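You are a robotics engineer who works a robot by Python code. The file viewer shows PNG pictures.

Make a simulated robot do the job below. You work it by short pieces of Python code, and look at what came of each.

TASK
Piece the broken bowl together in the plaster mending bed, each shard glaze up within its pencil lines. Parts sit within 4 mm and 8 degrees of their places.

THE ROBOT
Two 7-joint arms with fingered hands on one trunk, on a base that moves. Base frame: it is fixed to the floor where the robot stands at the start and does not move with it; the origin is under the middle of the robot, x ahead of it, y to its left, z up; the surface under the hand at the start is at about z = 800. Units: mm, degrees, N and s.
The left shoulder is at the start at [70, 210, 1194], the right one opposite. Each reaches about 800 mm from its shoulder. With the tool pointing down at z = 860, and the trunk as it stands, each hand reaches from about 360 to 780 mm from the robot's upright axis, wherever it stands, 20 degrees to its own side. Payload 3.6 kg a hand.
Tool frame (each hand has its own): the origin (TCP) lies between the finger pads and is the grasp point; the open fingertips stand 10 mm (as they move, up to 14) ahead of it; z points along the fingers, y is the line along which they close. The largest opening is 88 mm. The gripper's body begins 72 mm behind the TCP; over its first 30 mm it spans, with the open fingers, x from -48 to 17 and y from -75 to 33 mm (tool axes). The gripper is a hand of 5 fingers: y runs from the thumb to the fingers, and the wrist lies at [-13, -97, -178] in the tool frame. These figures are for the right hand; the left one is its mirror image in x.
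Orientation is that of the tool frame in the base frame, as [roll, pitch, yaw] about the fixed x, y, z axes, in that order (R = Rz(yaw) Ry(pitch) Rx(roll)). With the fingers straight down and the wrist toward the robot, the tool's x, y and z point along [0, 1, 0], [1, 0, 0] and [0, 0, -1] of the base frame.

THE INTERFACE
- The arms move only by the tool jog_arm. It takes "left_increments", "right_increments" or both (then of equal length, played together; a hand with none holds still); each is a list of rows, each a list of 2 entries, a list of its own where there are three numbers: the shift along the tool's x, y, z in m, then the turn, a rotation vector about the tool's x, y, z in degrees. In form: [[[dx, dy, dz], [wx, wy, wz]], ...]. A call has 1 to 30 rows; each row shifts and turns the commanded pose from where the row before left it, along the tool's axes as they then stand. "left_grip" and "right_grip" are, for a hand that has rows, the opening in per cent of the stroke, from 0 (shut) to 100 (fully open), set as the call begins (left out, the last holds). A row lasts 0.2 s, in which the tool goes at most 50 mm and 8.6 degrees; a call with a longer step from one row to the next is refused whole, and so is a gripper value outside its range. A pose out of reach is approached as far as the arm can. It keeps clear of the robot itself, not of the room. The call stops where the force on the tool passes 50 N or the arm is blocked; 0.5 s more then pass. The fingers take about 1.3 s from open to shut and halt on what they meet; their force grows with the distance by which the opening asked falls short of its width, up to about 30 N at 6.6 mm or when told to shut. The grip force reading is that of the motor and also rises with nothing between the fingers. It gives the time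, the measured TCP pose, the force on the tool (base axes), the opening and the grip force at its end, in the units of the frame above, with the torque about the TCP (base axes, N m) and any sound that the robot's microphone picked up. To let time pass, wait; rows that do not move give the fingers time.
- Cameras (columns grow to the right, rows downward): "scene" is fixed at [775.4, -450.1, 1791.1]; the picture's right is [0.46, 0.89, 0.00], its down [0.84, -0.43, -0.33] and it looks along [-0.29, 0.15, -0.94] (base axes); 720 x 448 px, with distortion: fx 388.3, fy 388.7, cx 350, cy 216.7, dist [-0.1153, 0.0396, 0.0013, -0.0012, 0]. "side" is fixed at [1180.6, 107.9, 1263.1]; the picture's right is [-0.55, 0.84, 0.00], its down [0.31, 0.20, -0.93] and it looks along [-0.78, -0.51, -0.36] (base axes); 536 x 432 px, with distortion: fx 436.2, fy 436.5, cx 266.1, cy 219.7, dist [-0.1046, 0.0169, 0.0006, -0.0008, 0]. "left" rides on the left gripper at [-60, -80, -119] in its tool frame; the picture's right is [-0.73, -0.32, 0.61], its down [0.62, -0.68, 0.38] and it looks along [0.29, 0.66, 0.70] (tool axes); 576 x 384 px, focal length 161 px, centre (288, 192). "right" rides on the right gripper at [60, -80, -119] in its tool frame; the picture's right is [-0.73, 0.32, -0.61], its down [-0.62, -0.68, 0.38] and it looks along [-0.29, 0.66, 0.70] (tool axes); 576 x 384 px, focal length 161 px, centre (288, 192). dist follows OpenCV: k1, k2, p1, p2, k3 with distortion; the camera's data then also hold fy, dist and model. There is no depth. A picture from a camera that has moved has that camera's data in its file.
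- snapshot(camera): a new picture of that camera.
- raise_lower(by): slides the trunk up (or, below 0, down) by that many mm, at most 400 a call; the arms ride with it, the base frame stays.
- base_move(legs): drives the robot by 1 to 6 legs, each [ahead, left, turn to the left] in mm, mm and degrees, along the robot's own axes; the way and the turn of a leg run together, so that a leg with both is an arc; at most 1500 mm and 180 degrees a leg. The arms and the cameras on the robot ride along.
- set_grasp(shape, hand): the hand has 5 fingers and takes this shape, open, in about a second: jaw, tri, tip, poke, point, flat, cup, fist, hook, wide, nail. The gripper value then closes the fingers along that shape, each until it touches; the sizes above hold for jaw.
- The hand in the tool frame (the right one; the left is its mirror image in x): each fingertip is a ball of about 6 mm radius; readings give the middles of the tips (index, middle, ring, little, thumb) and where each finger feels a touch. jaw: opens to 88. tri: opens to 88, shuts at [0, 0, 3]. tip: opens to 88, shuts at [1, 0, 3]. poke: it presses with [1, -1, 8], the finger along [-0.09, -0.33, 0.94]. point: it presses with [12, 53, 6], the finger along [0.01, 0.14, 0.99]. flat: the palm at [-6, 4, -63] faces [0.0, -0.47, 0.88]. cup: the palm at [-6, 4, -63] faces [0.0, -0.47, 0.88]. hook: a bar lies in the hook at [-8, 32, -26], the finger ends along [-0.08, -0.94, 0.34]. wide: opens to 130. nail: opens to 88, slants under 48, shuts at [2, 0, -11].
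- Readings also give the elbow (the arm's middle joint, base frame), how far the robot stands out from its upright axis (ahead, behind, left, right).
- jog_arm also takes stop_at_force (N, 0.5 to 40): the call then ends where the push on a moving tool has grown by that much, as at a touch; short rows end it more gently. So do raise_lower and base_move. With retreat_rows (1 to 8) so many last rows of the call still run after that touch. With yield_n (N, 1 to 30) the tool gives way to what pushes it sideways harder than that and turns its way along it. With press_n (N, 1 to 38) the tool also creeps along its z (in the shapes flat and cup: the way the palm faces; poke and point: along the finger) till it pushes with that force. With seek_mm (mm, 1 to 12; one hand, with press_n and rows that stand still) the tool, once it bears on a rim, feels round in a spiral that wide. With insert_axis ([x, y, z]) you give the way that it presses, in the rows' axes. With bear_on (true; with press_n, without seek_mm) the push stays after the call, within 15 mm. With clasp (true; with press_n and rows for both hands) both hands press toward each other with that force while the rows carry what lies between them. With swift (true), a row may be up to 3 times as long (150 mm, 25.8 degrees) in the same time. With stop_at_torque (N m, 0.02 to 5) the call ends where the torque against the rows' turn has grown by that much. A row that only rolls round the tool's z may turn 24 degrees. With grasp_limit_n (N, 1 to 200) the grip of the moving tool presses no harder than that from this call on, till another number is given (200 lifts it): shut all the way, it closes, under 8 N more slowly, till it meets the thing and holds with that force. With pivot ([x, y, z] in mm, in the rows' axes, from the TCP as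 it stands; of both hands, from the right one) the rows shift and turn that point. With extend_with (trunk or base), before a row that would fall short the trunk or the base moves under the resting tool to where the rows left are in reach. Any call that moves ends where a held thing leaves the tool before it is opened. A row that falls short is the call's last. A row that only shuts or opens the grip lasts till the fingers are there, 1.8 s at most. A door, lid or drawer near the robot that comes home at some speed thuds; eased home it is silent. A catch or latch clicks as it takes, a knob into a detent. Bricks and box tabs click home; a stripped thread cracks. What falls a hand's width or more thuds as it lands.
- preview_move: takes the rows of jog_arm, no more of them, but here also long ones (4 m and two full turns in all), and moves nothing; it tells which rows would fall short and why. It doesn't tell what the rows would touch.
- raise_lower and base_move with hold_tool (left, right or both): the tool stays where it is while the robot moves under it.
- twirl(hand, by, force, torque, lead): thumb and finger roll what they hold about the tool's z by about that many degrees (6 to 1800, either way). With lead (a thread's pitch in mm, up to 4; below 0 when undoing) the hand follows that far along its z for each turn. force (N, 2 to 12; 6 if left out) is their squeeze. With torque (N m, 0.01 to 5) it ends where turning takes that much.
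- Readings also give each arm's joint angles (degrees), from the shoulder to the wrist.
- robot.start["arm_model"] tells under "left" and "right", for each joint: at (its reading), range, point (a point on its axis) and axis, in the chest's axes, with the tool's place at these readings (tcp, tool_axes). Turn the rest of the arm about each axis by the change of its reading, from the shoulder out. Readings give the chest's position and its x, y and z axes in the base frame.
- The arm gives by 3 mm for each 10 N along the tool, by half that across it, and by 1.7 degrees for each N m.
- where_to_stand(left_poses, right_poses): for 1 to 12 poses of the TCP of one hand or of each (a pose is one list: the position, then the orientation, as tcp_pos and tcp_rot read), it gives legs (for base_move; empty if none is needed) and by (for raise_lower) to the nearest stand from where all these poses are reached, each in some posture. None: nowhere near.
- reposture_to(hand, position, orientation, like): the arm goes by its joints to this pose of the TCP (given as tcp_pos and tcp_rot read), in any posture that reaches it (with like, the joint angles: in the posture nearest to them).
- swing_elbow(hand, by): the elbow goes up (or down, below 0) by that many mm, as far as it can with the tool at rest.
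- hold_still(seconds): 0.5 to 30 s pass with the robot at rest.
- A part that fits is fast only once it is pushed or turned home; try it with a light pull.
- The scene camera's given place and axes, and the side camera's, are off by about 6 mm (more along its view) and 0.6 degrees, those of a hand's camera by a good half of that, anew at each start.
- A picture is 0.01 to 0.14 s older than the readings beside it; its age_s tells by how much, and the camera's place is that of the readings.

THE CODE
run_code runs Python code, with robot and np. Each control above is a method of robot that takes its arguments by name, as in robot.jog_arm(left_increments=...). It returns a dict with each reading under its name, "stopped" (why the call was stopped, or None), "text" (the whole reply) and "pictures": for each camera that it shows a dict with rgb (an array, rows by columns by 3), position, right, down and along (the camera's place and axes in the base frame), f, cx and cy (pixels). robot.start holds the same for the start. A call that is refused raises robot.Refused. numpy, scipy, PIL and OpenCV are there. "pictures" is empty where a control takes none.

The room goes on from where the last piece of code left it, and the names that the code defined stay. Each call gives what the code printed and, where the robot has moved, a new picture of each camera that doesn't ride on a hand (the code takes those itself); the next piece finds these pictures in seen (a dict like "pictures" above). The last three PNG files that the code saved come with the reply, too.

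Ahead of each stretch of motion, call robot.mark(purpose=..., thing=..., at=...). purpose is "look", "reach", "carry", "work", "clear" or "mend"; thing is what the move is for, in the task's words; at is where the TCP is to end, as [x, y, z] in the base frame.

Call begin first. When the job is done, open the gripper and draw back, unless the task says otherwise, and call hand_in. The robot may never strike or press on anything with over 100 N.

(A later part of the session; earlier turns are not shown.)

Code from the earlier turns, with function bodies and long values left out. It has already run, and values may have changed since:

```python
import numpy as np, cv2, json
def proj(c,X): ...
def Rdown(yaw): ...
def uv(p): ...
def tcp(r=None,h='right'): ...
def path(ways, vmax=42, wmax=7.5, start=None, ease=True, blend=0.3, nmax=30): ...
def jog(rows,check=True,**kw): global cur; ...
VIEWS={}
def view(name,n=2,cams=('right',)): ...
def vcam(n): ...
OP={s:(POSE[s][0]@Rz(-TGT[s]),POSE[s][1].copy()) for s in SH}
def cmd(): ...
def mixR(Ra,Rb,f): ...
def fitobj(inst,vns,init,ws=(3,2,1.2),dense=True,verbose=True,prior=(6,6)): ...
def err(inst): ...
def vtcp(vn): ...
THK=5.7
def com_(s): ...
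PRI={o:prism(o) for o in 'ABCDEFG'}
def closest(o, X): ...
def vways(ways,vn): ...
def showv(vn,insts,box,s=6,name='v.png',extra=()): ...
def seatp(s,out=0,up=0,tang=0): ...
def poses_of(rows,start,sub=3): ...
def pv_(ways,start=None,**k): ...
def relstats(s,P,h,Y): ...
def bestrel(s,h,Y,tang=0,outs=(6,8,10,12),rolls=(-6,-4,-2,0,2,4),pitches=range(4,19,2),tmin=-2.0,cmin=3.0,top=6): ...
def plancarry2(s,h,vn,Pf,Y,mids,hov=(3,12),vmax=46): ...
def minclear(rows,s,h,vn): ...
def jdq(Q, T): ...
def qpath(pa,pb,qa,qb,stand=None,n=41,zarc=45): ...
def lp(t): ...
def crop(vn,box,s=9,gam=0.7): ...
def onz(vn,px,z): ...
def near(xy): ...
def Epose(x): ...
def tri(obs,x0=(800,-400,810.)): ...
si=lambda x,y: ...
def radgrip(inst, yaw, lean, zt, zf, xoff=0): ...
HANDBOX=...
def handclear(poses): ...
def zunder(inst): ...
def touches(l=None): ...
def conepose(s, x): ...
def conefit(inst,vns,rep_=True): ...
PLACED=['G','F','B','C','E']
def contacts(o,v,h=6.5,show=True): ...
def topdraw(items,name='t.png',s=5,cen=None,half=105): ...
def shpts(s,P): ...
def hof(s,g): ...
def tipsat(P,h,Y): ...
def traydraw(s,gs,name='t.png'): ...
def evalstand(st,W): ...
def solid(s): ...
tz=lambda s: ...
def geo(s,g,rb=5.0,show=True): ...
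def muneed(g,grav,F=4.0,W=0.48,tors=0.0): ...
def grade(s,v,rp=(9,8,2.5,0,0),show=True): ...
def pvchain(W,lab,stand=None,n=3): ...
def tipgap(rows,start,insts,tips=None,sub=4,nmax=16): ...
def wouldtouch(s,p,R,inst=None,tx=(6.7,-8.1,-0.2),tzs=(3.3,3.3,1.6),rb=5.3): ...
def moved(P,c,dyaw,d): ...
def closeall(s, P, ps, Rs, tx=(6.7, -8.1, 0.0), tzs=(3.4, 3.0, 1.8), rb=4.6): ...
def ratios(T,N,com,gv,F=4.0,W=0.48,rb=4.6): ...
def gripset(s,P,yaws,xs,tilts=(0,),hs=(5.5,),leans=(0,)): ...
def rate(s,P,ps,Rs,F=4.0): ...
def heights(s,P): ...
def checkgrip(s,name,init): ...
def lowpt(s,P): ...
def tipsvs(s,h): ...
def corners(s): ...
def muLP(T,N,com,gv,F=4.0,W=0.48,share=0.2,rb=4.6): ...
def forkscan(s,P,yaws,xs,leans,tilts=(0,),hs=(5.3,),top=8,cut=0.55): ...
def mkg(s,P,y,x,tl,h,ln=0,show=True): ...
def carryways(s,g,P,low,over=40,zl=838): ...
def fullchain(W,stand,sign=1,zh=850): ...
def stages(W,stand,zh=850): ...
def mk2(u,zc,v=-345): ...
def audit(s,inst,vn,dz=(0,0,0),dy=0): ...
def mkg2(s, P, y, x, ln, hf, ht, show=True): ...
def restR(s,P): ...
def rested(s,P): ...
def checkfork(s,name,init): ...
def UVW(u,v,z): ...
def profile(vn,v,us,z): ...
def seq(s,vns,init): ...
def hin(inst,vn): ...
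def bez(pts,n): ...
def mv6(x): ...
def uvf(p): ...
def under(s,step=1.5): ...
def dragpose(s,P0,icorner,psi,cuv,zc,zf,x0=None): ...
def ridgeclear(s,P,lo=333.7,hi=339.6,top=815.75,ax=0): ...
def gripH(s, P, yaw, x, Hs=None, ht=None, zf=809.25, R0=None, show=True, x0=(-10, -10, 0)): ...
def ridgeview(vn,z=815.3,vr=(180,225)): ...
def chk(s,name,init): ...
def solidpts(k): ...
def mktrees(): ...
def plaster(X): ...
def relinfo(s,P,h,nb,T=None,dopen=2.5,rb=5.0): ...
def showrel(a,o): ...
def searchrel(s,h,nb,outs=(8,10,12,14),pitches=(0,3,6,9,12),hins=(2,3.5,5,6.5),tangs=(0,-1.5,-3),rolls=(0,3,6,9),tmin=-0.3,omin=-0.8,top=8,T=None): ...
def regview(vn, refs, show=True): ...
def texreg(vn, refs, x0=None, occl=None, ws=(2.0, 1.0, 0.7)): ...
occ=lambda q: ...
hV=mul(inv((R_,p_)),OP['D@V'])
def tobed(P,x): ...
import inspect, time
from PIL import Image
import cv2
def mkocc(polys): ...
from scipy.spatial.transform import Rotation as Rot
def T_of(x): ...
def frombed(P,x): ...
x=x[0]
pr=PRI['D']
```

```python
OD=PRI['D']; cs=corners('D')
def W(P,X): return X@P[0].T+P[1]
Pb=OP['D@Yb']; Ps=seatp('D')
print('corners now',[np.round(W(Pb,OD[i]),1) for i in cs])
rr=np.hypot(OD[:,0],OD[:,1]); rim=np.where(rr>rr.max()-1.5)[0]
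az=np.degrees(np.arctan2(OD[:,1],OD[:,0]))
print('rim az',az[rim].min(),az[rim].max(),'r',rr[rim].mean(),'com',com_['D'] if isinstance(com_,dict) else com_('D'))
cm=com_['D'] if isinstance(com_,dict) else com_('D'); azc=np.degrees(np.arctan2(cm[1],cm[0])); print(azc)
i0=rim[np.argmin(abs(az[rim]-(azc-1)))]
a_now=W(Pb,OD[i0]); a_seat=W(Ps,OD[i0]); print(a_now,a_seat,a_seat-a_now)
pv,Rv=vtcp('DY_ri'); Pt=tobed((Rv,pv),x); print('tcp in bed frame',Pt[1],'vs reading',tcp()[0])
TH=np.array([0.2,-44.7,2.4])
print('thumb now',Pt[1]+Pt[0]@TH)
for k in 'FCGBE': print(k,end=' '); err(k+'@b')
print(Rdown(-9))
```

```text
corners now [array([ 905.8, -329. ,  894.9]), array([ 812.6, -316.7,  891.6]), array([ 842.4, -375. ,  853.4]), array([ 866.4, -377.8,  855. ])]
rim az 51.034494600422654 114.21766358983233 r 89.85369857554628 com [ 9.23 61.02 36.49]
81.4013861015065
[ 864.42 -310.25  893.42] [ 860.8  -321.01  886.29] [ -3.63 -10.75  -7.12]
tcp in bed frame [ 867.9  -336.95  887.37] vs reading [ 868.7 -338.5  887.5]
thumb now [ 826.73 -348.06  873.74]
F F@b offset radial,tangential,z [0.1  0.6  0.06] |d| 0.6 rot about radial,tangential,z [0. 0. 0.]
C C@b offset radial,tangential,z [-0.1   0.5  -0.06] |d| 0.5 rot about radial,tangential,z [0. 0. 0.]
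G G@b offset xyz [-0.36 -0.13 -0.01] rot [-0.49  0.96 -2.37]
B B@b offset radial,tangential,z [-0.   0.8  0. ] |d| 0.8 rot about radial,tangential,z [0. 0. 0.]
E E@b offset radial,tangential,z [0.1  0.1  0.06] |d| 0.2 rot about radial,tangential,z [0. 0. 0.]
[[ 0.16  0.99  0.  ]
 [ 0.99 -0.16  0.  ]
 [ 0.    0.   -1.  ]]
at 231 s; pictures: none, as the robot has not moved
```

```python
from scipy.spatial import cKDTree
def Rx_(a): return Rot.from_euler('x',a,degrees=True).as_matrix()
def Ry_(a): return Rot.from_euler('y',a,degrees=True).as_matrix()
def surfpts(s,P,n=12):
    O=PRI[s][::4]; c=O.mean(0); out=[]
    for f in np.linspace(0.05,1,n):
        Q=c+(O-c)*f; r_=np.hypot(Q[:,0],Q[:,1]); r0=np.hypot(O[:,0],O[:,1])
        if s!='G':
            k=np.polyfit(r0,O[:,2],1); Q=Q.copy(); Q[:,2]=np.polyval(k,r_)
        out.append(Q)
    out.append(O-[0,0,THK/2]); out.append(O-[0,0,THK])
    return W(P,np.vstack(out))
KD={k:cKDTree(surfpts(k,OP[k+'@b'])) for k in 'FCGBE'}; KD['D']=cKDTree(surfpts('D',Pb))
TIPS=np.array([[8,43.8,4],[-8,44.2,3.4],TH])
Rn=Rdown(-9)@Rx_(10); print(Rn)
if Rn[2,1]<0: Rn=Rdown(-9)@Rx_(-10); print(Rn)
rad=np.array([np.cos(np.radians(80)),np.sin(np.radians(80)),0])
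t0=Pt[1]+Pt[0]@TH
tw=[t0+[0,2,15],np.array([840,-324,906.]),np.array([861,-304,906.]),a_now+rad*9.5+[0,0,-0.5]]
fr=[0.0,0.5,0.95,1]
c0=cmd(); off=c0[0]-Pt[1]
waysb=[(t-mixR(Pt[0],Rn,f)@TH,mixR(Pt[0],Rn,f)) for t,f in zip(tw,fr)]
dR=c0[1]@Pt[0].T
ways=[(p_+off,dR@R_) for p_,R_ in waysb]
rows=path(ways,vmax=20,wmax=6,start=c0); print(len(rows))
ps=poses_of(rows,c0,sub=2)
for p_,R_ in ps:
    T=(dR.T@R_@TIPS.T).T+p_-off
    print(np.round(T[2],1),[ (min(KD,key=lambda k:KD[k].query(t)[0]),round(min(KD[k].query(t)[0] for k in KD),1)) for t in T])
print(robot.preview_move(right_increments=rows)['text'][:400])
```

```text
[[ 0.16  0.97 -0.17]
 [ 0.99 -0.15  0.03]
 [ 0.   -0.17 -0.98]]
[[ 0.16  0.97  0.17]
 [ 0.99 -0.15 -0.03]
 [ 0.    0.17 -0.98]]
8
[ 826.8 -347.3  878.6] [('D', 13.5), ('D', 7.3), ('D', 7.2)]
[ 826.9 -346.5  883.4] [('D', 17.1), ('D', 10.2), ('D', 10.2)]
[ 828.6 -343.1  888.8] [('D', 22.0), ('D', 15.3), ('D', 12.9)]
[ 830.5 -339.5  894.1] [('D', 26.8), ('D', 20.5), ('D', 16.0)]
[ 832.6 -336.   896.9] [('D', 29.7), ('D', 23.7), ('D', 16.9)]
[ 834.7 -332.4  899.7] [('D', 32.6), ('D', 27.0), ('D', 17.7)]
[ 837.  -328.8  902.3] [('D', 35.5), ('D', 30.2), ('D', 18.2)]
[ 839.4 -325.2  904.8] [('D', 38.5), ('D', 33.4), ('D', 18.6)]
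[ 842.7 -321.6  905.5] [('D', 40.8), ('D', 35.9), ('D', 17.4)]
[ 846.1 -318.   906.1] [('D', 43.3), ('D', 38.5), ('D', 16.1)]
[ 849.9 -314.4  906.2] [('D', 45.9), ('D', 41.0), ('D', 14.3)]
[ 853.7 -310.8  906.1] [('D', 48.6), ('D', 43.6), ('D', 13.2)]
[ 857.9 -307.1  904. ] [('D', 50.8), ('D', 45.6), ('D', 11.0)]
[ 862.2 -303.4  901.7] [('D', 53.3), ('D', 47.7), ('D', 10.6)]
[ 864.2 -302.1  897.3] [('D', 53.5), ('D', 47.6), ('D', 8.9)]
[ 866.1 -300.9  892.9] [('D', 54.2), ('D', 47.9), ('D', 9.5)]
every row is in reach
right fingertips at the last pose, as now bent (base frame): [[955.0, -308.0, 907.0], [952.0, -324.0, 906.0], [892.0, -327.0, 949.0], [890.0, -337.0, 955.0], [867.0, -302.0, 892.0]]
at 231 s; pictures: scene, side
```

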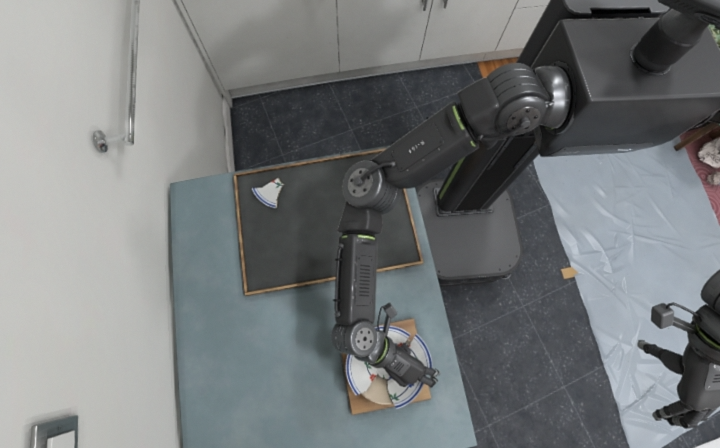

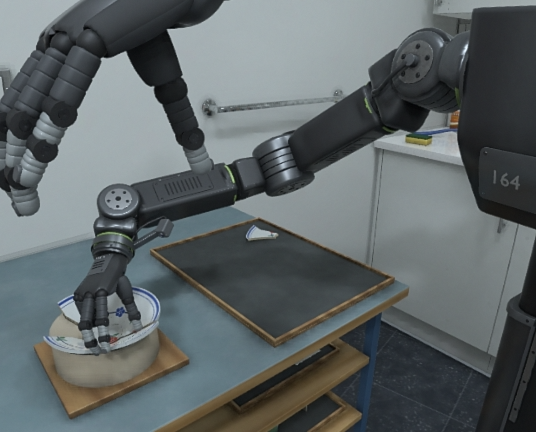

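```python
tw=[t0+[0,2,16],np.array([840,-324,908.]),np.array([863,-299,909.]),a_now+rad*12+[0,0,1.0]]
waysb=[(t-mixR(Pt[0],Rn,f)@TH,mixR(Pt[0],Rn,f)) for t,f in zip(tw,fr)]
ways=[(p_+off,dR@R_) for p_,R_ in waysb]
rows=path(ways,vmax=16,wmax=6,start=c0); print(len(rows))
robot.mark(purpose='reach',thing='rim of shard D, to slide it home',at=[float(v) for v in ways[-1][0]])
r=jog(rows)
_=view('DZ')
Image.fromarray(VIEWS['DZ_ri']['rgb']).crop((150,150,450,384)).resize((1200,936),Image.LANCZOS).save('a.png')
```

```text
9
t 233.6 stop None pos [911.3, -305.2, 906.6] rot [170.1, -0.6, 80.6] F [1.2, 0.1, -0.2] T [-0.03, 0.01, -0.01] w 77.8 ff 0.0
   tips [[8.1, 44.9, 4.1], [-8.2, 44.4, 3.4], [0.5, -44.8, 2.4]] q [8.2, 59.7, -20.4, 107.9, 46.1, -44.0, 17.3] chest [567.1, 192.3, 1239.5]
    right joints allow a turn about the tool's z of [50.0, -170.0]
at 234 s; pictures: scene, side, a.png
```

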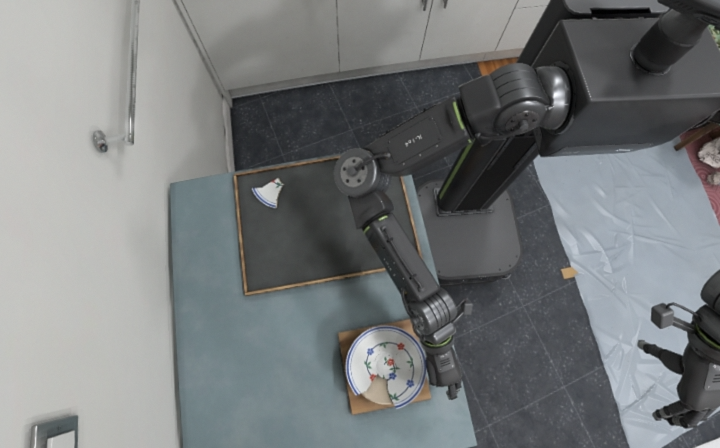

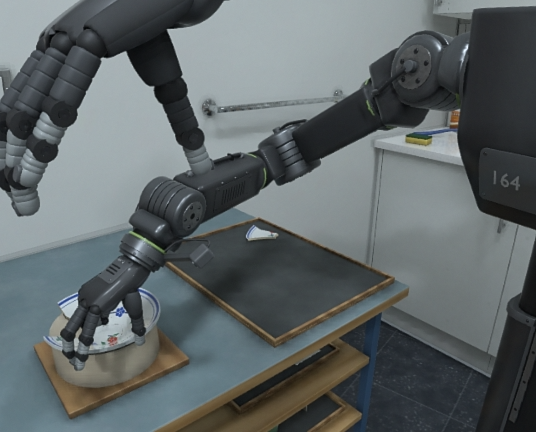

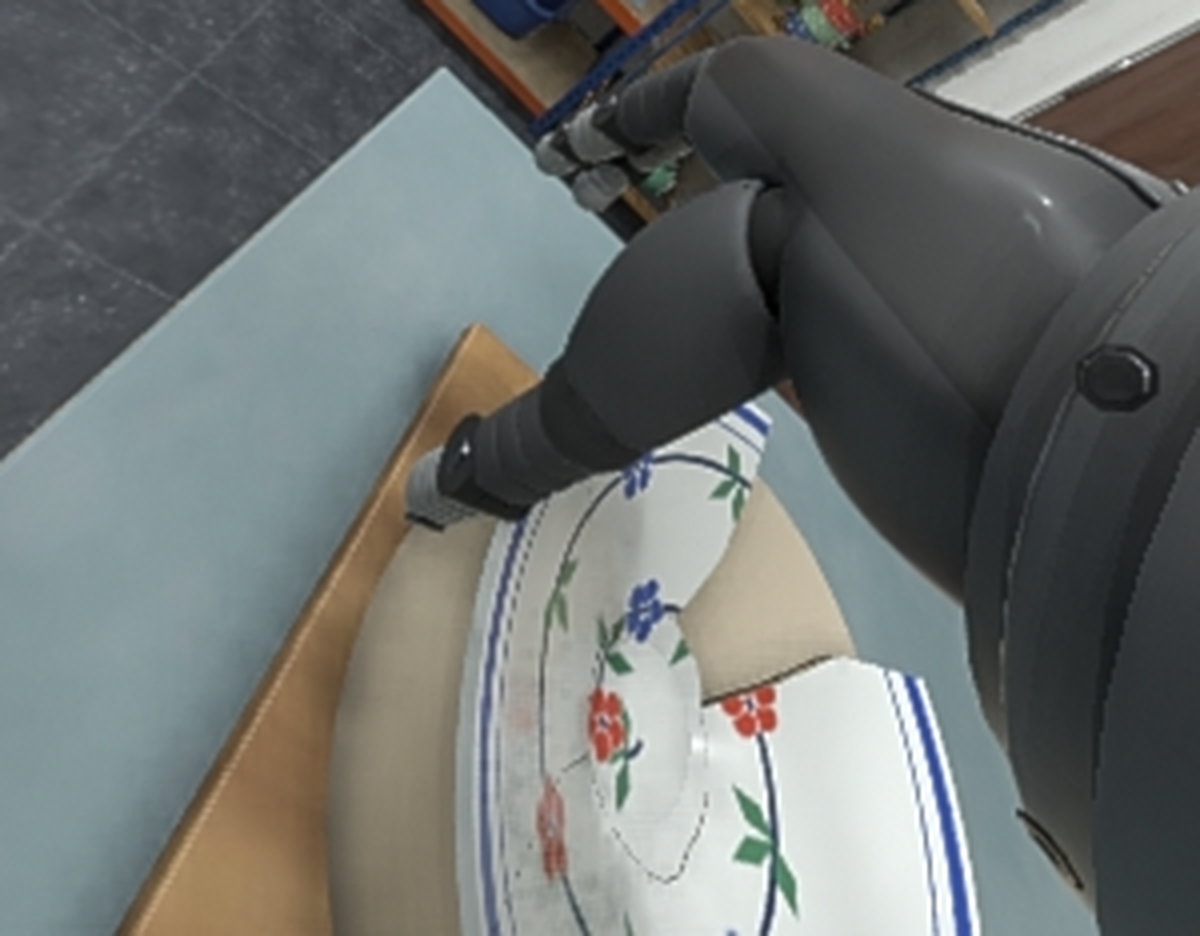

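```python
HP2=[(248,272),(255,255),(280,243),(296,212),(320,194),(300,203),(280,195),(278,180),(320,150),(576,150),(576,384),(400,384),(388,300),(365,275),(344,248),(312,268),(285,283),(255,285)]
occ2=mkocc([HP2])
OP['D@b']=seatp('D')
xr=texreg('DZ_ri',['F','G','C','B','E'],occl=occ2); print(xr); x=xr[0]
for k in 'FGCBED': OP[k+'@tmp']=frombed(OP[k+'@b'],x)
showv('DZ_ri',[k+'@tmp' for k in 'FGCBED'],(240,230,400,384),s=6,name='v.png')
im=seen['scene']['rgb']; Image.fromarray(im).crop((330,310,450,425)).resize((960,920),Image.LANCZOS).save('a.png')
Image.fromarray(VIEWS['DZ_ri']['rgb']).crop((255,265,345,384)).resize((900,1190),Image.LANCZOS).save('b.png')
```

```text
(array([ 0.42,  0.72,  1.12,  0.34,  0.31, -0.27]), np.int64(8572), np.float64(1420.783609376668))
at 234 s; pictures: v.png, a.png, b.png
```

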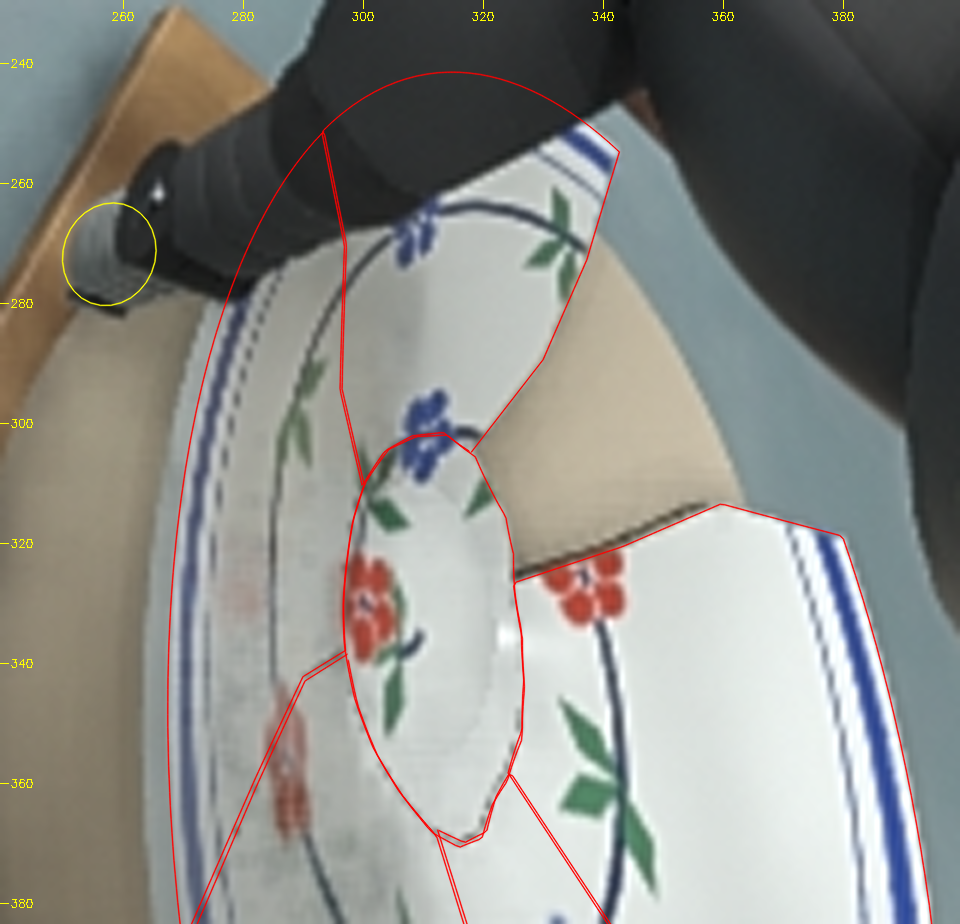

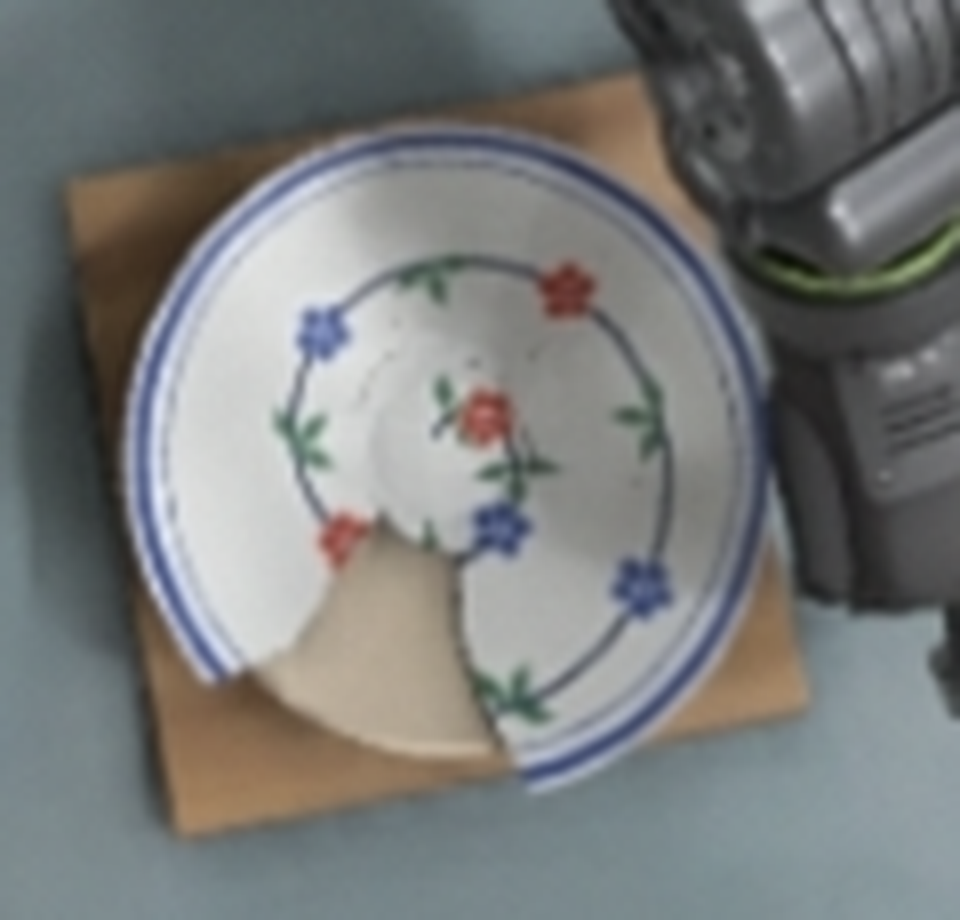

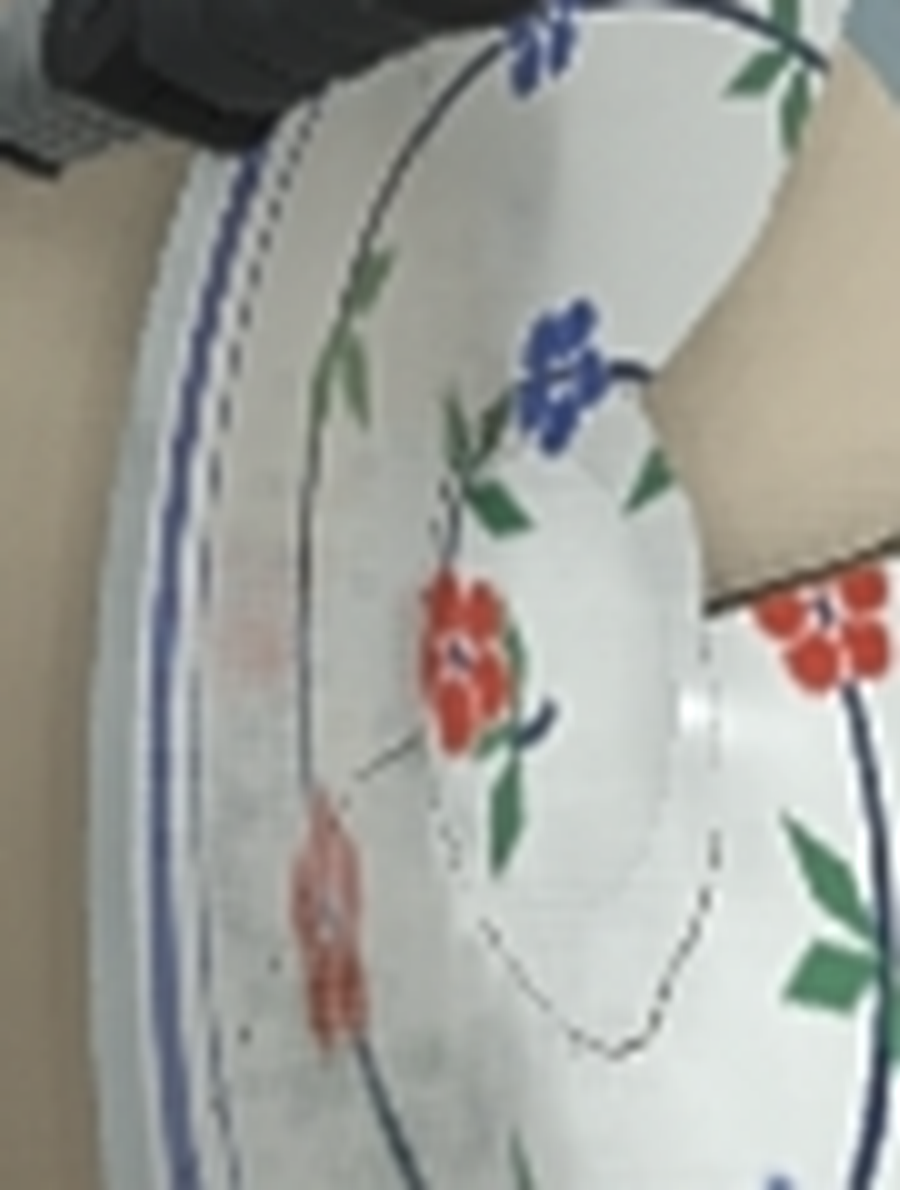

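```python
PLACED.append('D') if 'D' not in PLACED else None
TR=mktrees(); print(PLACED)
print(list(VIEWS.keys()))
PA=OP['A']; OA=PRI['A']; cA=corners('A'); cmA=com_['A'] if isinstance(com_,dict) else com_('A')
print('corners',cA,len(OA))
for i in cA:
    w=W(PA,OA[i]); print(i,np.round(OA[i],1),'r',round(np.hypot(*OA[i,:2]),1),'az',round(np.degrees(np.arctan2(OA[i,1],OA[i,0])),1),'uv',np.round(uv(w),1),'z',round(w[2],1))
print('com',cmA,uv(W(PA,cmA)))
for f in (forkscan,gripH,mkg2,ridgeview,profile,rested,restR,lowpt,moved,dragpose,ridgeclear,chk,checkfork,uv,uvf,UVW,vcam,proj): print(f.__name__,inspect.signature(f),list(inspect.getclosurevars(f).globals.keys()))
```

```text
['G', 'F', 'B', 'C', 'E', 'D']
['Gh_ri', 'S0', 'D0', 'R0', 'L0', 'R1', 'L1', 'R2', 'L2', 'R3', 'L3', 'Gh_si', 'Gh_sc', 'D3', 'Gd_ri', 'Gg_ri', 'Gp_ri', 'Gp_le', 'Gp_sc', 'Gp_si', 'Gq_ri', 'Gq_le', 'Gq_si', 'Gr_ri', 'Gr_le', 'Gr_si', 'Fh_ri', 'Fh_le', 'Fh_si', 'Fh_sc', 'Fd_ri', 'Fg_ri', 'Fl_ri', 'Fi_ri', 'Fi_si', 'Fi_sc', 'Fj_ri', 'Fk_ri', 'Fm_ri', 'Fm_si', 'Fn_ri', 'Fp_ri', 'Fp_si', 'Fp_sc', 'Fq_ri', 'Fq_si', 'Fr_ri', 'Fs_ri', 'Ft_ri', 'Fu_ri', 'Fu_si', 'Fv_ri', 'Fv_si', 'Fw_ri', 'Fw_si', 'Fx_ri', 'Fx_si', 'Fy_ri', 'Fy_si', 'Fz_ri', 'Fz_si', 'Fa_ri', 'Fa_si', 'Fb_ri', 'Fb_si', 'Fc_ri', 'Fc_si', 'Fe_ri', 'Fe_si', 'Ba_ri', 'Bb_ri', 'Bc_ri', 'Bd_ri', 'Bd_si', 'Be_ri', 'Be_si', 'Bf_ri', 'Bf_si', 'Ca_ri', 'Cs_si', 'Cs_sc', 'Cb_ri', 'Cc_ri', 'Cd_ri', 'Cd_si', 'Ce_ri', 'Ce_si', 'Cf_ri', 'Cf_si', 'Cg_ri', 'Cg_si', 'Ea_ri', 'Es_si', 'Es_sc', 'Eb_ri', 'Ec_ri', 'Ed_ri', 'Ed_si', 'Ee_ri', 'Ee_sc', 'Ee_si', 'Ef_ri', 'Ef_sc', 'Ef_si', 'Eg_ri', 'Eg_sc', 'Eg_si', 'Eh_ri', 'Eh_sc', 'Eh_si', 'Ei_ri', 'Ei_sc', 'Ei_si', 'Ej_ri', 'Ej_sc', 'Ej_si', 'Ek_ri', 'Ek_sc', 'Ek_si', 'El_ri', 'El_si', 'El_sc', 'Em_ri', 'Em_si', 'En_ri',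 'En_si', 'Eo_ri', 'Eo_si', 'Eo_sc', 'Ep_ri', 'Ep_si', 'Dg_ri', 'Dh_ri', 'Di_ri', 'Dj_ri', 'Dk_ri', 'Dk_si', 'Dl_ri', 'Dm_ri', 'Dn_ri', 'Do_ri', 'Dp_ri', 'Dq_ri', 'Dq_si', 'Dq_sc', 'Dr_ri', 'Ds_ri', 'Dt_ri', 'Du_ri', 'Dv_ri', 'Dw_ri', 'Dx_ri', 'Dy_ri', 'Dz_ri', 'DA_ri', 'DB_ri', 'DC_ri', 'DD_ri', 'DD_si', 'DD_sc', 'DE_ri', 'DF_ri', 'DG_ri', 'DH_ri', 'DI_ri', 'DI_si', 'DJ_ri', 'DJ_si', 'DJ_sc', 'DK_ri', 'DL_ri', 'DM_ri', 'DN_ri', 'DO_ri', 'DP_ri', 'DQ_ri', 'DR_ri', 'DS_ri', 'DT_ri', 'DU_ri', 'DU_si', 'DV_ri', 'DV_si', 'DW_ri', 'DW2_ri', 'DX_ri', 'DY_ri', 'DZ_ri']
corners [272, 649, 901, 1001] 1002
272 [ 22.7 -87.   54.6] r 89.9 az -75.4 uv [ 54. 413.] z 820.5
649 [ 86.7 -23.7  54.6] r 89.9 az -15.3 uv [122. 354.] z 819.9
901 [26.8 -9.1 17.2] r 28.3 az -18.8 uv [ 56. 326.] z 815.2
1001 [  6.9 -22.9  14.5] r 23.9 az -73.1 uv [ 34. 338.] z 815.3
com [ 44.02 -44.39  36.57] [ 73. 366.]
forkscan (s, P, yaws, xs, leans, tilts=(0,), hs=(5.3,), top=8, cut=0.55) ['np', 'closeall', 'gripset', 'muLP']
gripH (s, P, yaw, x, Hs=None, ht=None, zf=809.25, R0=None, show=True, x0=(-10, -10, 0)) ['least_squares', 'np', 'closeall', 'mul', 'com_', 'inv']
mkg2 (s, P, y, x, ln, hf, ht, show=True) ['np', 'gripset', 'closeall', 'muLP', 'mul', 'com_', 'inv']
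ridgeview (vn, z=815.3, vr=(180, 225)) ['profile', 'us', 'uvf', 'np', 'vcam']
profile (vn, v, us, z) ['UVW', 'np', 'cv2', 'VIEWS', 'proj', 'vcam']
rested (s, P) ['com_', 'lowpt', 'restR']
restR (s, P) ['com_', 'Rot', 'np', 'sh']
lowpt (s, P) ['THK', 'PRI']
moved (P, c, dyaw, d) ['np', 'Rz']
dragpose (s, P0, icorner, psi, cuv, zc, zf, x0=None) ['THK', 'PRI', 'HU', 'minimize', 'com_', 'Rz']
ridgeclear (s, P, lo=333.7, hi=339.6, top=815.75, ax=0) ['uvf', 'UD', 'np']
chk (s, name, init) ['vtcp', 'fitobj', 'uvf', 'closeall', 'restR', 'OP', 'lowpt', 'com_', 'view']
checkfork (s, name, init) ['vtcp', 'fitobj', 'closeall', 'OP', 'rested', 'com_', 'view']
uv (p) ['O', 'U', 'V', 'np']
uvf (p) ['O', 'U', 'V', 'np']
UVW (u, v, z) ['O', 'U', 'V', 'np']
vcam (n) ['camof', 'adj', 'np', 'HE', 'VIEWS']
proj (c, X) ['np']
at 234 s; pictures: none, as the robot has not moved
```

```python
from PIL import ImageDraw
def ortho(vn,z,ur=(-40,160),vr=(290,480),s=4):
    us_=np.arange(ur[0],ur[1],1/s); vs_=np.arange(vr[1],vr[0],-1/s)
    UU,VV=np.meshgrid(us_,vs_)
    o=UVW(0,0,z); du=UVW(1,0,z)-o; dv=UVW(0,1,z)-o
    X=o+UU[...,None]*du+VV[...,None]*dv
    q=proj(vcam(vn),X.reshape(-1,3)).reshape(UU.shape+(2,)).astype(np.float32)
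    im=cv2.remap(VIEWS[vn]['rgb'],q[...,0],q[...,1],cv2.INTER_CUBIC)
    im=Image.fromarray(im); d=ImageDraw.Draw(im)
    for u_ in range(int(np.ceil(ur[0]/20)*20),ur[1],20): d.line([((u_-ur[0])*s,0),((u_-ur[0])*s,8)],fill=(255,255,0)); d.text(((u_-ur[0])*s+2,8),str(u_),fill=(255,255,0))
    for v_ in range(int(np.ceil(vr[0]/20)*20),vr[1],20): d.line([(0,(vr[1]-v_)*s),(8,(vr[1]-v_)*s)],fill=(255,255,0)); d.text((10,(vr[1]-v_)*s-5),str(v_),fill=(255,255,0))
    return im,d,(lambda w:((w[0]-ur[0])*s,(vr[1]-w[1])*s))
cA_w=W(PA,cmA); cand=[]
for vn in VIEWS:
    try:
        c=vcam(vn); pos=c['position']; q=proj(c,cA_w[None])[0]; H_,W_=VIEWS[vn]['rgb'].shape[:2]
        dd=np.linalg.norm(pos-cA_w)
        if 0<q[0]<W_ and 0<q[1]<H_ and (cA_w-pos)@c['along']>0: cand.append((round(dd/c['f']*1,2),vn,np.round(q),np.round(uv(pos)),round(pos[2])))
    except Exception as e: pass
cand.sort(key=lambda t:t[0]); 
for c in cand[:25]: print(c)
```

```text
at 234 s; pictures: none, as the robot has not moved
```

```python
c=vcam('DZ_ri'); print(type(c), c.keys() if isinstance(c,dict) else [np.shape(a) for a in c])
print({k:(np.round(v,2) if not isinstance(v,(dict,str)) and v is not None and np.size(v)<10 else type(v)) for k,v in c.items()} if isinstance(c,dict) else '')
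```

```text
<class 'dict'> dict_keys(['pos', 'R', 'fx', 'fy', 'cx', 'cy', 'dist'])
{'pos': array([ 825.5 , -232.01, 1014.96]), 'R': array([[ 0.09, -0.76,  0.65],
       [-0.7 , -0.51, -0.5 ],
       [ 0.71, -0.41, -0.58]]), 'fx': np.float64(161.1), 'fy': np.float64(161.1), 'cx': np.float64(288.0), 'cy': np.float64(192.0), 'dist': array([0., 0., 0., 0., 0.])}
at 234 s; pictures: none, as the robot has not moved
```

```python
cand=[]
for vn in VIEWS:
    try:
        c=vcam(vn); pos=c['pos']; q=proj(c,cA_w[None])[0]; H_,W_=VIEWS[vn]['rgb'].shape[:2]
        dep=(cA_w-pos)@c['R'][:,2]
        if 0<q[0]<W_ and 0<q[1]<H_ and dep>0: cand.append((round(float(dep/c['fx']),2),vn,np.round(q),np.round(uv(pos)),round(pos[2])))
    except Exception as e: print(vn,e)
cand.sort(key=lambda t:t[0]); 
for c in cand[:30]: print(c)
```

```text
(0.19, 'Gd_ri', array([309., 335.]), array([187., 293.]), 949)
(0.19, 'Gg_ri', array([309., 334.]), array([186., 294.]), 947)
(0.36, 'Gh_ri', array([286., 309.]), array([197., 296.]), 1000)
(0.73, 'Bb_ri', array([331., 170.]), array([102., 122.]), 941)
(0.73, 'Bc_ri', array([331., 169.]), array([101., 121.]), 941)
(0.78, 'Ba_ri', array([325., 176.]), array([103., 122.]), 957)
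(1.01, 'Ed_ri', array([299., 130.]), array([599., 226.]), 1074)
(1.01, 'Ee_ri', array([299., 130.]), array([602., 224.]), 1073)
(1.01, 'Ef_ri', array([299., 130.]), array([601., 226.]), 1073)
(1.61, 'D0', array([259., 234.]), array([ 733., -443.]), 1264)
(1.61, 'Gh_si', array([259., 234.]), array([ 733., -443.]), 1264)
(1.61, 'D3', array([259., 234.]), array([ 733., -443.]), 1264)
(1.61, 'Gp_si', array([259., 234.]), array([ 733., -443.]), 1264)
(1.61, 'Gq_si', array([259., 234.]), array([ 733., -443.]), 1264)
(1.61, 'Gr_si', array([259., 234.]), array([ 733., -443.]), 1264)
(1.61, 'Fh_si', array([259., 234.]), array([ 733., -443.]), 1264)
(1.61, 'Fi_si', array([259., 234.]), array([ 733., -443.]), 1264)
(1.61, 'Fm_si', array([259., 234.]), array([ 733., -443.]), 1264)
(1.61, 'Fp_si', array([259., 234.]), array([ 733., -443.]), 1264)
(1.61, 'Fq_si', array([259., 234.]), array([ 733., -443.]), 1264)
(1.61, 'Fu_si', array([259., 234.]), array([ 733., -443.]), 1264)
(1.61, 'Fv_si', array([259., 234.]), array([ 733., -443.]), 1264)
(1.61, 'Fw_si', array([259., 234.]), array([ 733., -443.]), 1264)
(1.61, 'Fx_si', array([259., 234.]), array([ 733., -443.]), 1264)
(1.61, 'Fy_si', array([259., 234.]), array([ 733., -443.]), 1264)
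(1.61, 'Fz_si', array([259., 234.]), array([ 733., -443.]), 1264)
(1.61, 'Fa_si', array([259., 234.]), array([ 733., -443.]), 1264)
(1.61, 'Fb_si', array([259., 234.]), array([ 733., -443.]), 1264)
(1.61, 'Fc_si', array([259., 234.]), array([ 733., -443.]), 1264)
(1.61, 'Fe_si', array([259., 234.]), array([ 733., -443.]), 1264)
at 234 s; pictures: none, as the robot has not moved
```

```python
cand=[]
for vn in VIEWS:
    c=vcam(vn); pos=c['pos']; q=proj(c,cA_w[None])[0]; H_,W_=VIEWS[vn]['rgb'].shape[:2]
    dep=(cA_w-pos)@c['R'][2]
    if 0<q[0]<W_ and 0<q[1]<H_ and dep>0: cand.append((round(float(dep/c['fx']),2),vn,np.round(q),np.round(uv(pos)),round(pos[2])))
cand.sort(key=lambda t:t[0]); 
for c in cand[:16]: print(c)
_=view('A0',cams=('scene','side'))
ims=[]
for vn in ['A0_sc',cand[0][1],cand[3][1],cand[6][1]]:
    im,d,f=ortho(vn,815.3,s=3)
    d.line([f(uvf(w)[:2]) for w in W(PA,OA[::10])],fill=(255,0,0)); d.text((300,30),vn,fill=(255,255,0))
    ims.append(np.array(im))
Image.fromarray(np.vstack([np.hstack(ims[:2]),np.hstack(ims[2:])])).save('a.png')
```

```text
(0.88, 'Gg_ri', array([309., 334.]), array([186., 294.]), 947)
(0.89, 'Gd_ri', array([309., 335.]), array([187., 293.]), 949)
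(1.14, 'Fp_ri', array([13., 47.]), array([365., 190.]), 1022)
(1.15, 'Fq_ri', array([14., 48.]), array([365., 191.]), 1022)
(1.18, 'Gh_ri', array([286., 309.]), array([197., 296.]), 1000)
(1.5, 'Fk_ri', array([250.,  15.]), array([317., 123.]), 933)
(1.51, 'Fm_ri', array([249.,  14.]), array([317., 122.]), 933)
(1.55, 'Dm_ri', array([357., 225.]), array([317., 325.]), 937)
(1.56, 'Eg_ri', array([464., 380.]), array([457., 146.]), 983)
(1.56, 'Dn_ri', array([356., 225.]), array([316., 326.]), 940)
(1.56, 'Do_ri', array([356., 225.]), array([316., 326.]), 941)
(1.57, 'Fn_ri', array([245.,  24.]), array([318., 122.]), 948)
(1.58, 'Fj_ri', array([241.,  27.]), array([317., 125.]), 958)
(1.59, 'Dr_ri', array([351., 225.]), array([314., 324.]), 948)
(1.6, 'Dp_ri', array([352., 225.]), array([317., 325.]), 948)
(1.6, 'Dq_ri', array([352., 225.]), array([317., 325.]), 948)
at 234 s; pictures: a.png
```

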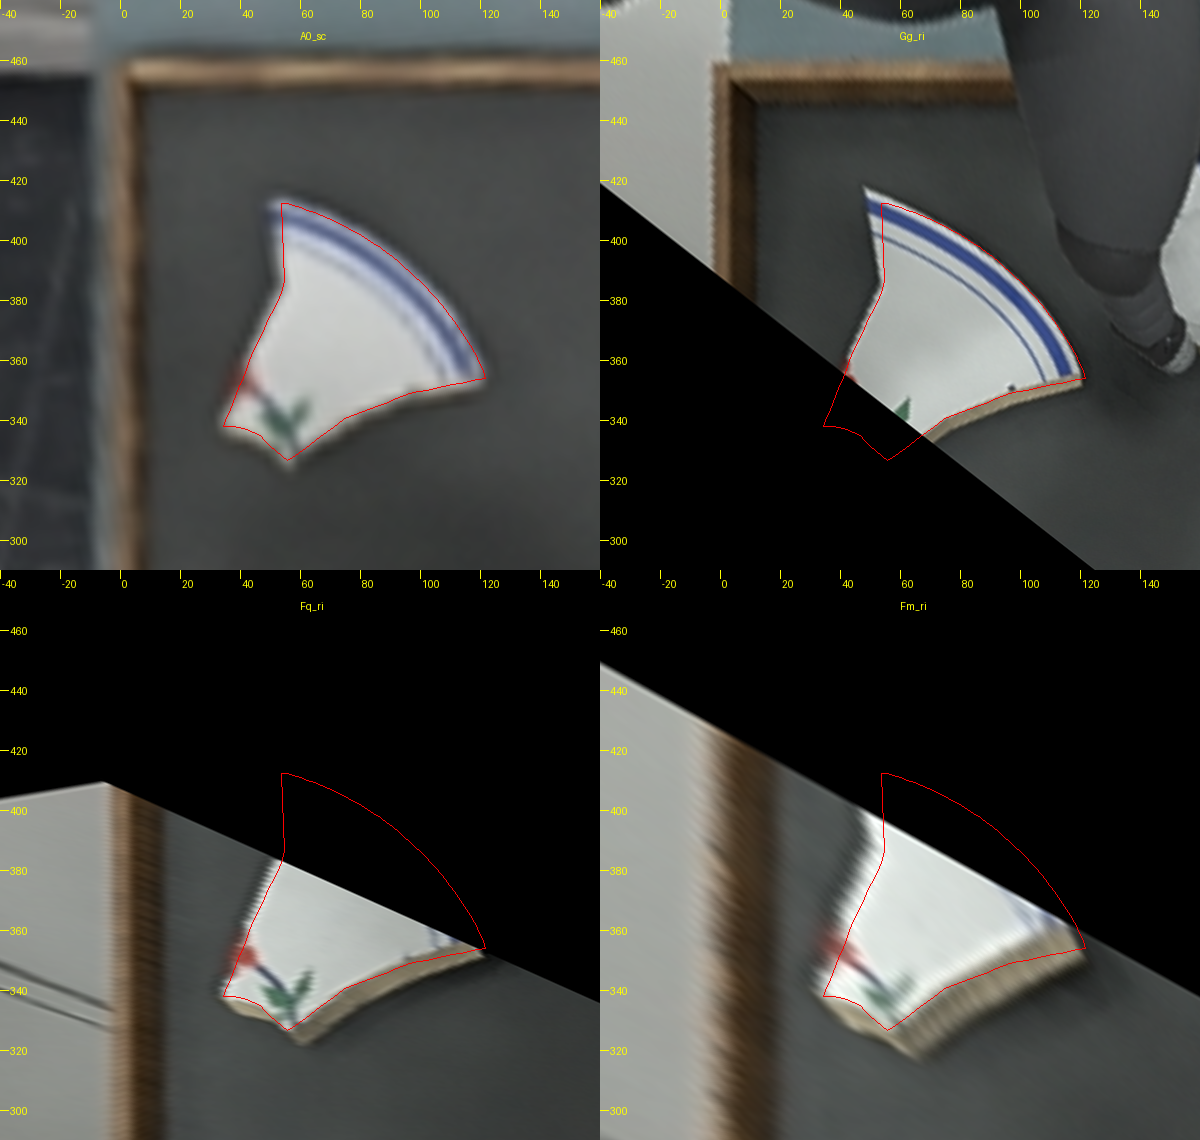

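```python
PA=OP['A']; print(np.round(PA[0],3),PA[1], lowpt('A',PA))
print('right fork'); r1=forkscan('A',PA,np.arange(-72,-45,3),np.arange(-8,9,2),(0,),top=8,cut=0.7)
print('left fork'); r2=forkscan('A',PA,np.arange(42,75,3),np.arange(-8,9,2),(0,),top=8,cut=0.7)
print(type(r1))
```

```text
[[ 0.89  0.4   0.21]
 [-0.27  0.84 -0.47]
 [-0.37  0.36  0.86]] [ 285.03 -407.07  813.69] [ 296.72 -432.69  808.89]
right fork
Traceback (most recent call last):
  File "code290", line 2, in <module>
    print('right fork'); r1=forkscan('A',PA,np.arange(-72,-45,3),np.arange(-8,9,2),(0,),top=8,cut=0.7)
                            ~~~~~~~~^^^^^^^^^^^^^^^^^^^^^^^^^^^^^^^^^^^^^^^^^^^^^^^^^^^^^^^^^^^^^^^^^^
  File "code210", line 21, in forkscan
    T,N,d,H,B=closeall(s,P,ps,Rs); com=np.einsum('nj,nji->ni',c-ps,Rs); out=[]
              ~~~~~~~~^^^^^^^^^^^
  File "code196", line 7, in closeall
    Xo=(B-P[1])@P[0]; Q,d,H=closest(s,Xo)[:3]
                            ~~~~~~~^^^^^^
  File "code75", line 11, in closest
    d,i=KD[o].query(X); ol=PRI[o]; n=len(ol); j=i%n
        ~~^^^
KeyError: 'A'
at 234 s; pictures: none, as the robot has not moved
```

```python
import dis, types
def allnames(co):
    s=set(co.co_names)
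    for k in co.co_consts:
        if isinstance(k,types.CodeType): s|=allnames(k)
    return s
mine={'KD','W','x','Rx_','Ry_','TH','off','rad','rim','az','rr','cs','OD','TIPS','Rn','P','p','R','c','f','d','im','cand','pr','cm','t0','tw','fr','c0','dR','ways','ps','T','Pb','Ps','Pt','pv','Rv','i0','I0','res','e','r','vn','PA','OA','cA','cmA','w','ims','q','pos','dep','H_','W_','k','n','ri','out','P0','R0','p0','rows','xr','v','i','dd'}
for nme,fn in list(globals().items()):
    if isinstance(fn,types.FunctionType) and fn.__code__.co_filename.startswith('code'):
        num=int(fn.__code__.co_filename[4:])
        if num<272:
            g={ins.argval for ins in dis.get_instructions(fn.__code__) if ins.opname=='LOAD_GLOBAL'}
            def rec(co):
                s={ins.argval for ins in dis.get_instructions(co) if ins.opname=='LOAD_GLOBAL'}
                for k_ in co.co_consts:
                    if isinstance(k_,types.CodeType): s|=rec(k_)
                return s
            u_=rec(fn.__code__)&mine
            if u_: print(nme,fn.__code__.co_filename,u_)
dis.dis(closest)
```

```text
2
              LOAD_CONST               0 (None)
              BUILD_TUPLE              2
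              BINARY_SUBSCR
              LOAD_FAST               14 (e)
              BINARY_OP                5 (*)
              BINARY_OP                0 (+)
              STORE_FAST              17 (P)
              LOAD_FAST               17 (P)
              LOAD_CONST               0 (None)
              LOAD_CONST               0 (None)
              BUILD_SLICE              2
              LOAD_CONST               6 (2)
              BUILD_TUPLE              2
              BINARY_SUBSCR
              LOAD_FAST                1 (X)
              LOAD_CONST               0 (None)
              LOAD_CONST               0 (None)
              BUILD_SLICE              2
              LOAD_CONST               6 (2)
              BUILD_TUPLE              2
              BINARY_SUBSCR
              BINARY_OP               10 (-)
              STORE_FAST              18 (h)

 18           LOAD_CONST               8 (0)
              LOAD_FAST               18 (h)
              LOAD_CONST               8 (0)
              COMPARE_OP               2 (<)
              BUILD_TUPLE              2
              LOAD_GLOBAL             24 (THK)
              LOAD_FAST               18 (h)
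              LOAD_GLOBAL             24 (THK)
              COMPARE_OP             132 (>)
              BUILD_TUPLE              2
              BUILD_TUPLE              2
              GET_ITER
      L2:     FOR_ITER               122 (to L3)
              UNPACK_SEQUENCE          2
              STORE_FAST              19 (off)
              STORE_FAST              20 (m)

 19           LOAD_GLOBAL             12 (np)
              LOAD_ATTR               23 (clip + NULL|self)
              LOAD_FAST_LOAD_FAST     28 (X, A)
              LOAD_CONST               8 (0)
              LOAD_CONST               8 (0)
              LOAD_FAST               19 (off)
              BUILD_LIST               3
              BINARY_OP               10 (-)
              BINARY_OP               10 (-)
              LOAD_FAST               14 (e)
              BINARY_OP                5 (*)
              LOAD_ATTR               21 (sum + NULL|self)
              LOAD_CONST               5 (1)
              CALL                     1
              LOAD_FAST               14 (e)
              LOAD_CONST               6 (2)
              BINARY_OP                8 (**)
              LOAD_ATTR               21 (sum + NULL|self)
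              LOAD_CONST               5 (1)
              CALL                     1
              LOAD_CONST               7 (1e-12)
              BINARY_OP                0 (+)
              BINARY_OP               11 (/)
              LOAD_CONST               8 (0)
              LOAD_CONST               5 (1)
              CALL                     3
              STORE_FAST              21 (t2)

 20           LOAD_GLOBAL             12 (np)
              LOAD_ATTR               27 (where + NULL|self)
              LOAD_FAST               20 (m)
              LOAD_CONST               0 (None)
              LOAD_CONST               0 (None)
              BUILD_SLICE              2
              LOAD_CONST               0 (None)
              BUILD_TUPLE              2
              BINARY_SUBSCR
              LOAD_FAST               12 (A)
              LOAD_FAST               21 (t2)
              LOAD_CONST               0 (None)
              LOAD_CONST               0 (None)
              BUILD_SLICE              2
              LOAD_CONST               0 (None)
              BUILD_TUPLE              2
              BINARY_SUBSCR
              LOAD_FAST               14 (e)
              BINARY_OP                5 (*)
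              BINARY_OP                0 (+)
              LOAD_FAST               17 (P)
              CALL                     3
              STORE_FAST              17 (P)
              JUMP_BACKWARD          124 (to L2)

 18   L3:     END_FOR
              POP_TOP

 21           LOAD_GLOBAL             12 (np)
              LOAD_ATTR               23 (clip + NULL|self)
              LOAD_FAST               17 (P)
              LOAD_CONST               0 (None)
              LOAD_CONST               0 (None)
              BUILD_SLICE              2
              LOAD_CONST               6 (2)
              BUILD_TUPLE              2
              BINARY_SUBSCR
              LOAD_FAST                1 (X)
              LOAD_CONST               0 (None)
              LOAD_CONST               0 (None)
              BUILD_SLICE              2
              LOAD_CONST               6 (2)
              BUILD_TUPLE              2
              BINARY_SUBSCR
              BINARY_OP               10 (-)
              LOAD_CONST               8 (0)
              LOAD_GLOBAL             24 (THK)
              CALL                     3
              STORE_FAST              22 (hh)
              LOAD_FAST               17 (P)
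              LOAD_FAST               22 (hh)
              LOAD_CONST               0 (None)
              LOAD_CONST               0 (None)
              BUILD_SLICE              2
              LOAD_CONST               0 (None)
              BUILD_TUPLE              2
              BINARY_SUBSCR
              BUILD_LIST               0
              LOAD_CONST               9 ((0, 0, 1.0))
              LIST_EXTEND              1
              BINARY_OP                5 (*)
              BINARY_OP               10 (-)
              STORE_FAST              23 (q)

 22           LOAD_GLOBAL             12 (np)
              LOAD_ATTR               28 (linalg)
              LOAD_ATTR               31 (norm + NULL|self)
              LOAD_FAST                1 (X)
              LOAD_FAST               23 (q)
              BINARY_OP               10 (-)
              LOAD_CONST               5 (1)
              LOAD_CONST              10 (('axis',))
              CALL_KW                  2
              STORE_FAST              24 (dd)
              LOAD_FAST               24 (dd)
              LOAD_FAST                8 (best)
              COMPARE_OP               2 (<)
              STORE_FAST              20 (m)

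 23           LOAD_FAST               24 (dd)
              LOAD_FAST               20 (m)
              BINARY_SUBSCR
              LOAD_FAST                8 (best)
              LOAD_FAST               20 (m)
              STORE_SUBSCR
              LOAD_FAST               23 (q)
              LOAD_FAST               20 (m)
              BINARY_SUBSCR
              LOAD_FAST                9 (Q)
              LOAD_FAST               20 (m)
              STORE_SUBSCR
              LOAD_FAST               18 (h)
              LOAD_FAST               20 (m)
              BINARY_SUBSCR
              LOAD_FAST               10 (H)
              LOAD_FAST               20 (m)
              STORE_SUBSCR
              EXTENDED_ARG             1
              JUMP_BACKWARD          434 (to L1)

 13   L4:     END_FOR
              POP_TOP

 24           LOAD_FAST                9 (Q)
              LOAD_ATTR                3 (reshape + NULL|self)
              LOAD_FAST                2 (sp)
              CALL                     1
              LOAD_FAST                8 (best)
              LOAD_ATTR                3 (reshape + NULL|self)
              LOAD_FAST                2 (sp)
              LOAD_CONST               0 (None)
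              LOAD_CONST               1 (-1)
              BINARY_SLICE
              CALL                     1
              LOAD_FAST               10 (H)
              LOAD_ATTR                3 (reshape + NULL|self)
              LOAD_FAST                2 (sp)
              LOAD_CONST               0 (None)
              LOAD_CONST               1 (-1)
              BINARY_SLICE
              CALL                     1
              BUILD_TUPLE              3
              RETURN_VALUE
at 234 s; pictures: none, as the robot has not moved
```

```python
KDW=KD
KD={o:cKDTree(np.vstack([PRI[o]-[0,0,t_] for t_ in np.linspace(0,THK,5)])) for o in PRI}
def rec(co):
    s={ins.argval for ins in dis.get_instructions(co) if ins.opname=='LOAD_GLOBAL'}
    for k_ in co.co_consts:
        if isinstance(k_,types.CodeType): s|=rec(k_)
    return s
for nme,fn in list(globals().items()):
    if isinstance(fn,types.FunctionType) and fn.__code__.co_filename.startswith('code') and fn.__code__.co_filename[4:].isdigit():
        if int(fn.__code__.co_filename[4:])<272:
            u_=rec(fn.__code__)&mine
            if u_: print(nme,fn.__code__.co_filename,u_)
print(tipsvs('D',hV))
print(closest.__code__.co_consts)
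```

```text
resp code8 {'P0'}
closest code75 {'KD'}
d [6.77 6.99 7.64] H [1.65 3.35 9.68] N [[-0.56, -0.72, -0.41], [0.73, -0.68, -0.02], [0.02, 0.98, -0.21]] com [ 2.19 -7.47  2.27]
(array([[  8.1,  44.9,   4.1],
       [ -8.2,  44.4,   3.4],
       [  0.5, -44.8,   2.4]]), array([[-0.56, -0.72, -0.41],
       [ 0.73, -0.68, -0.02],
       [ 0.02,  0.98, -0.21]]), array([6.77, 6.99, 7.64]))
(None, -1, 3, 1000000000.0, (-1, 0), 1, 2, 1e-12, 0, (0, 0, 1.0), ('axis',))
at 234 s; pictures: none, as the robot has not moved
```

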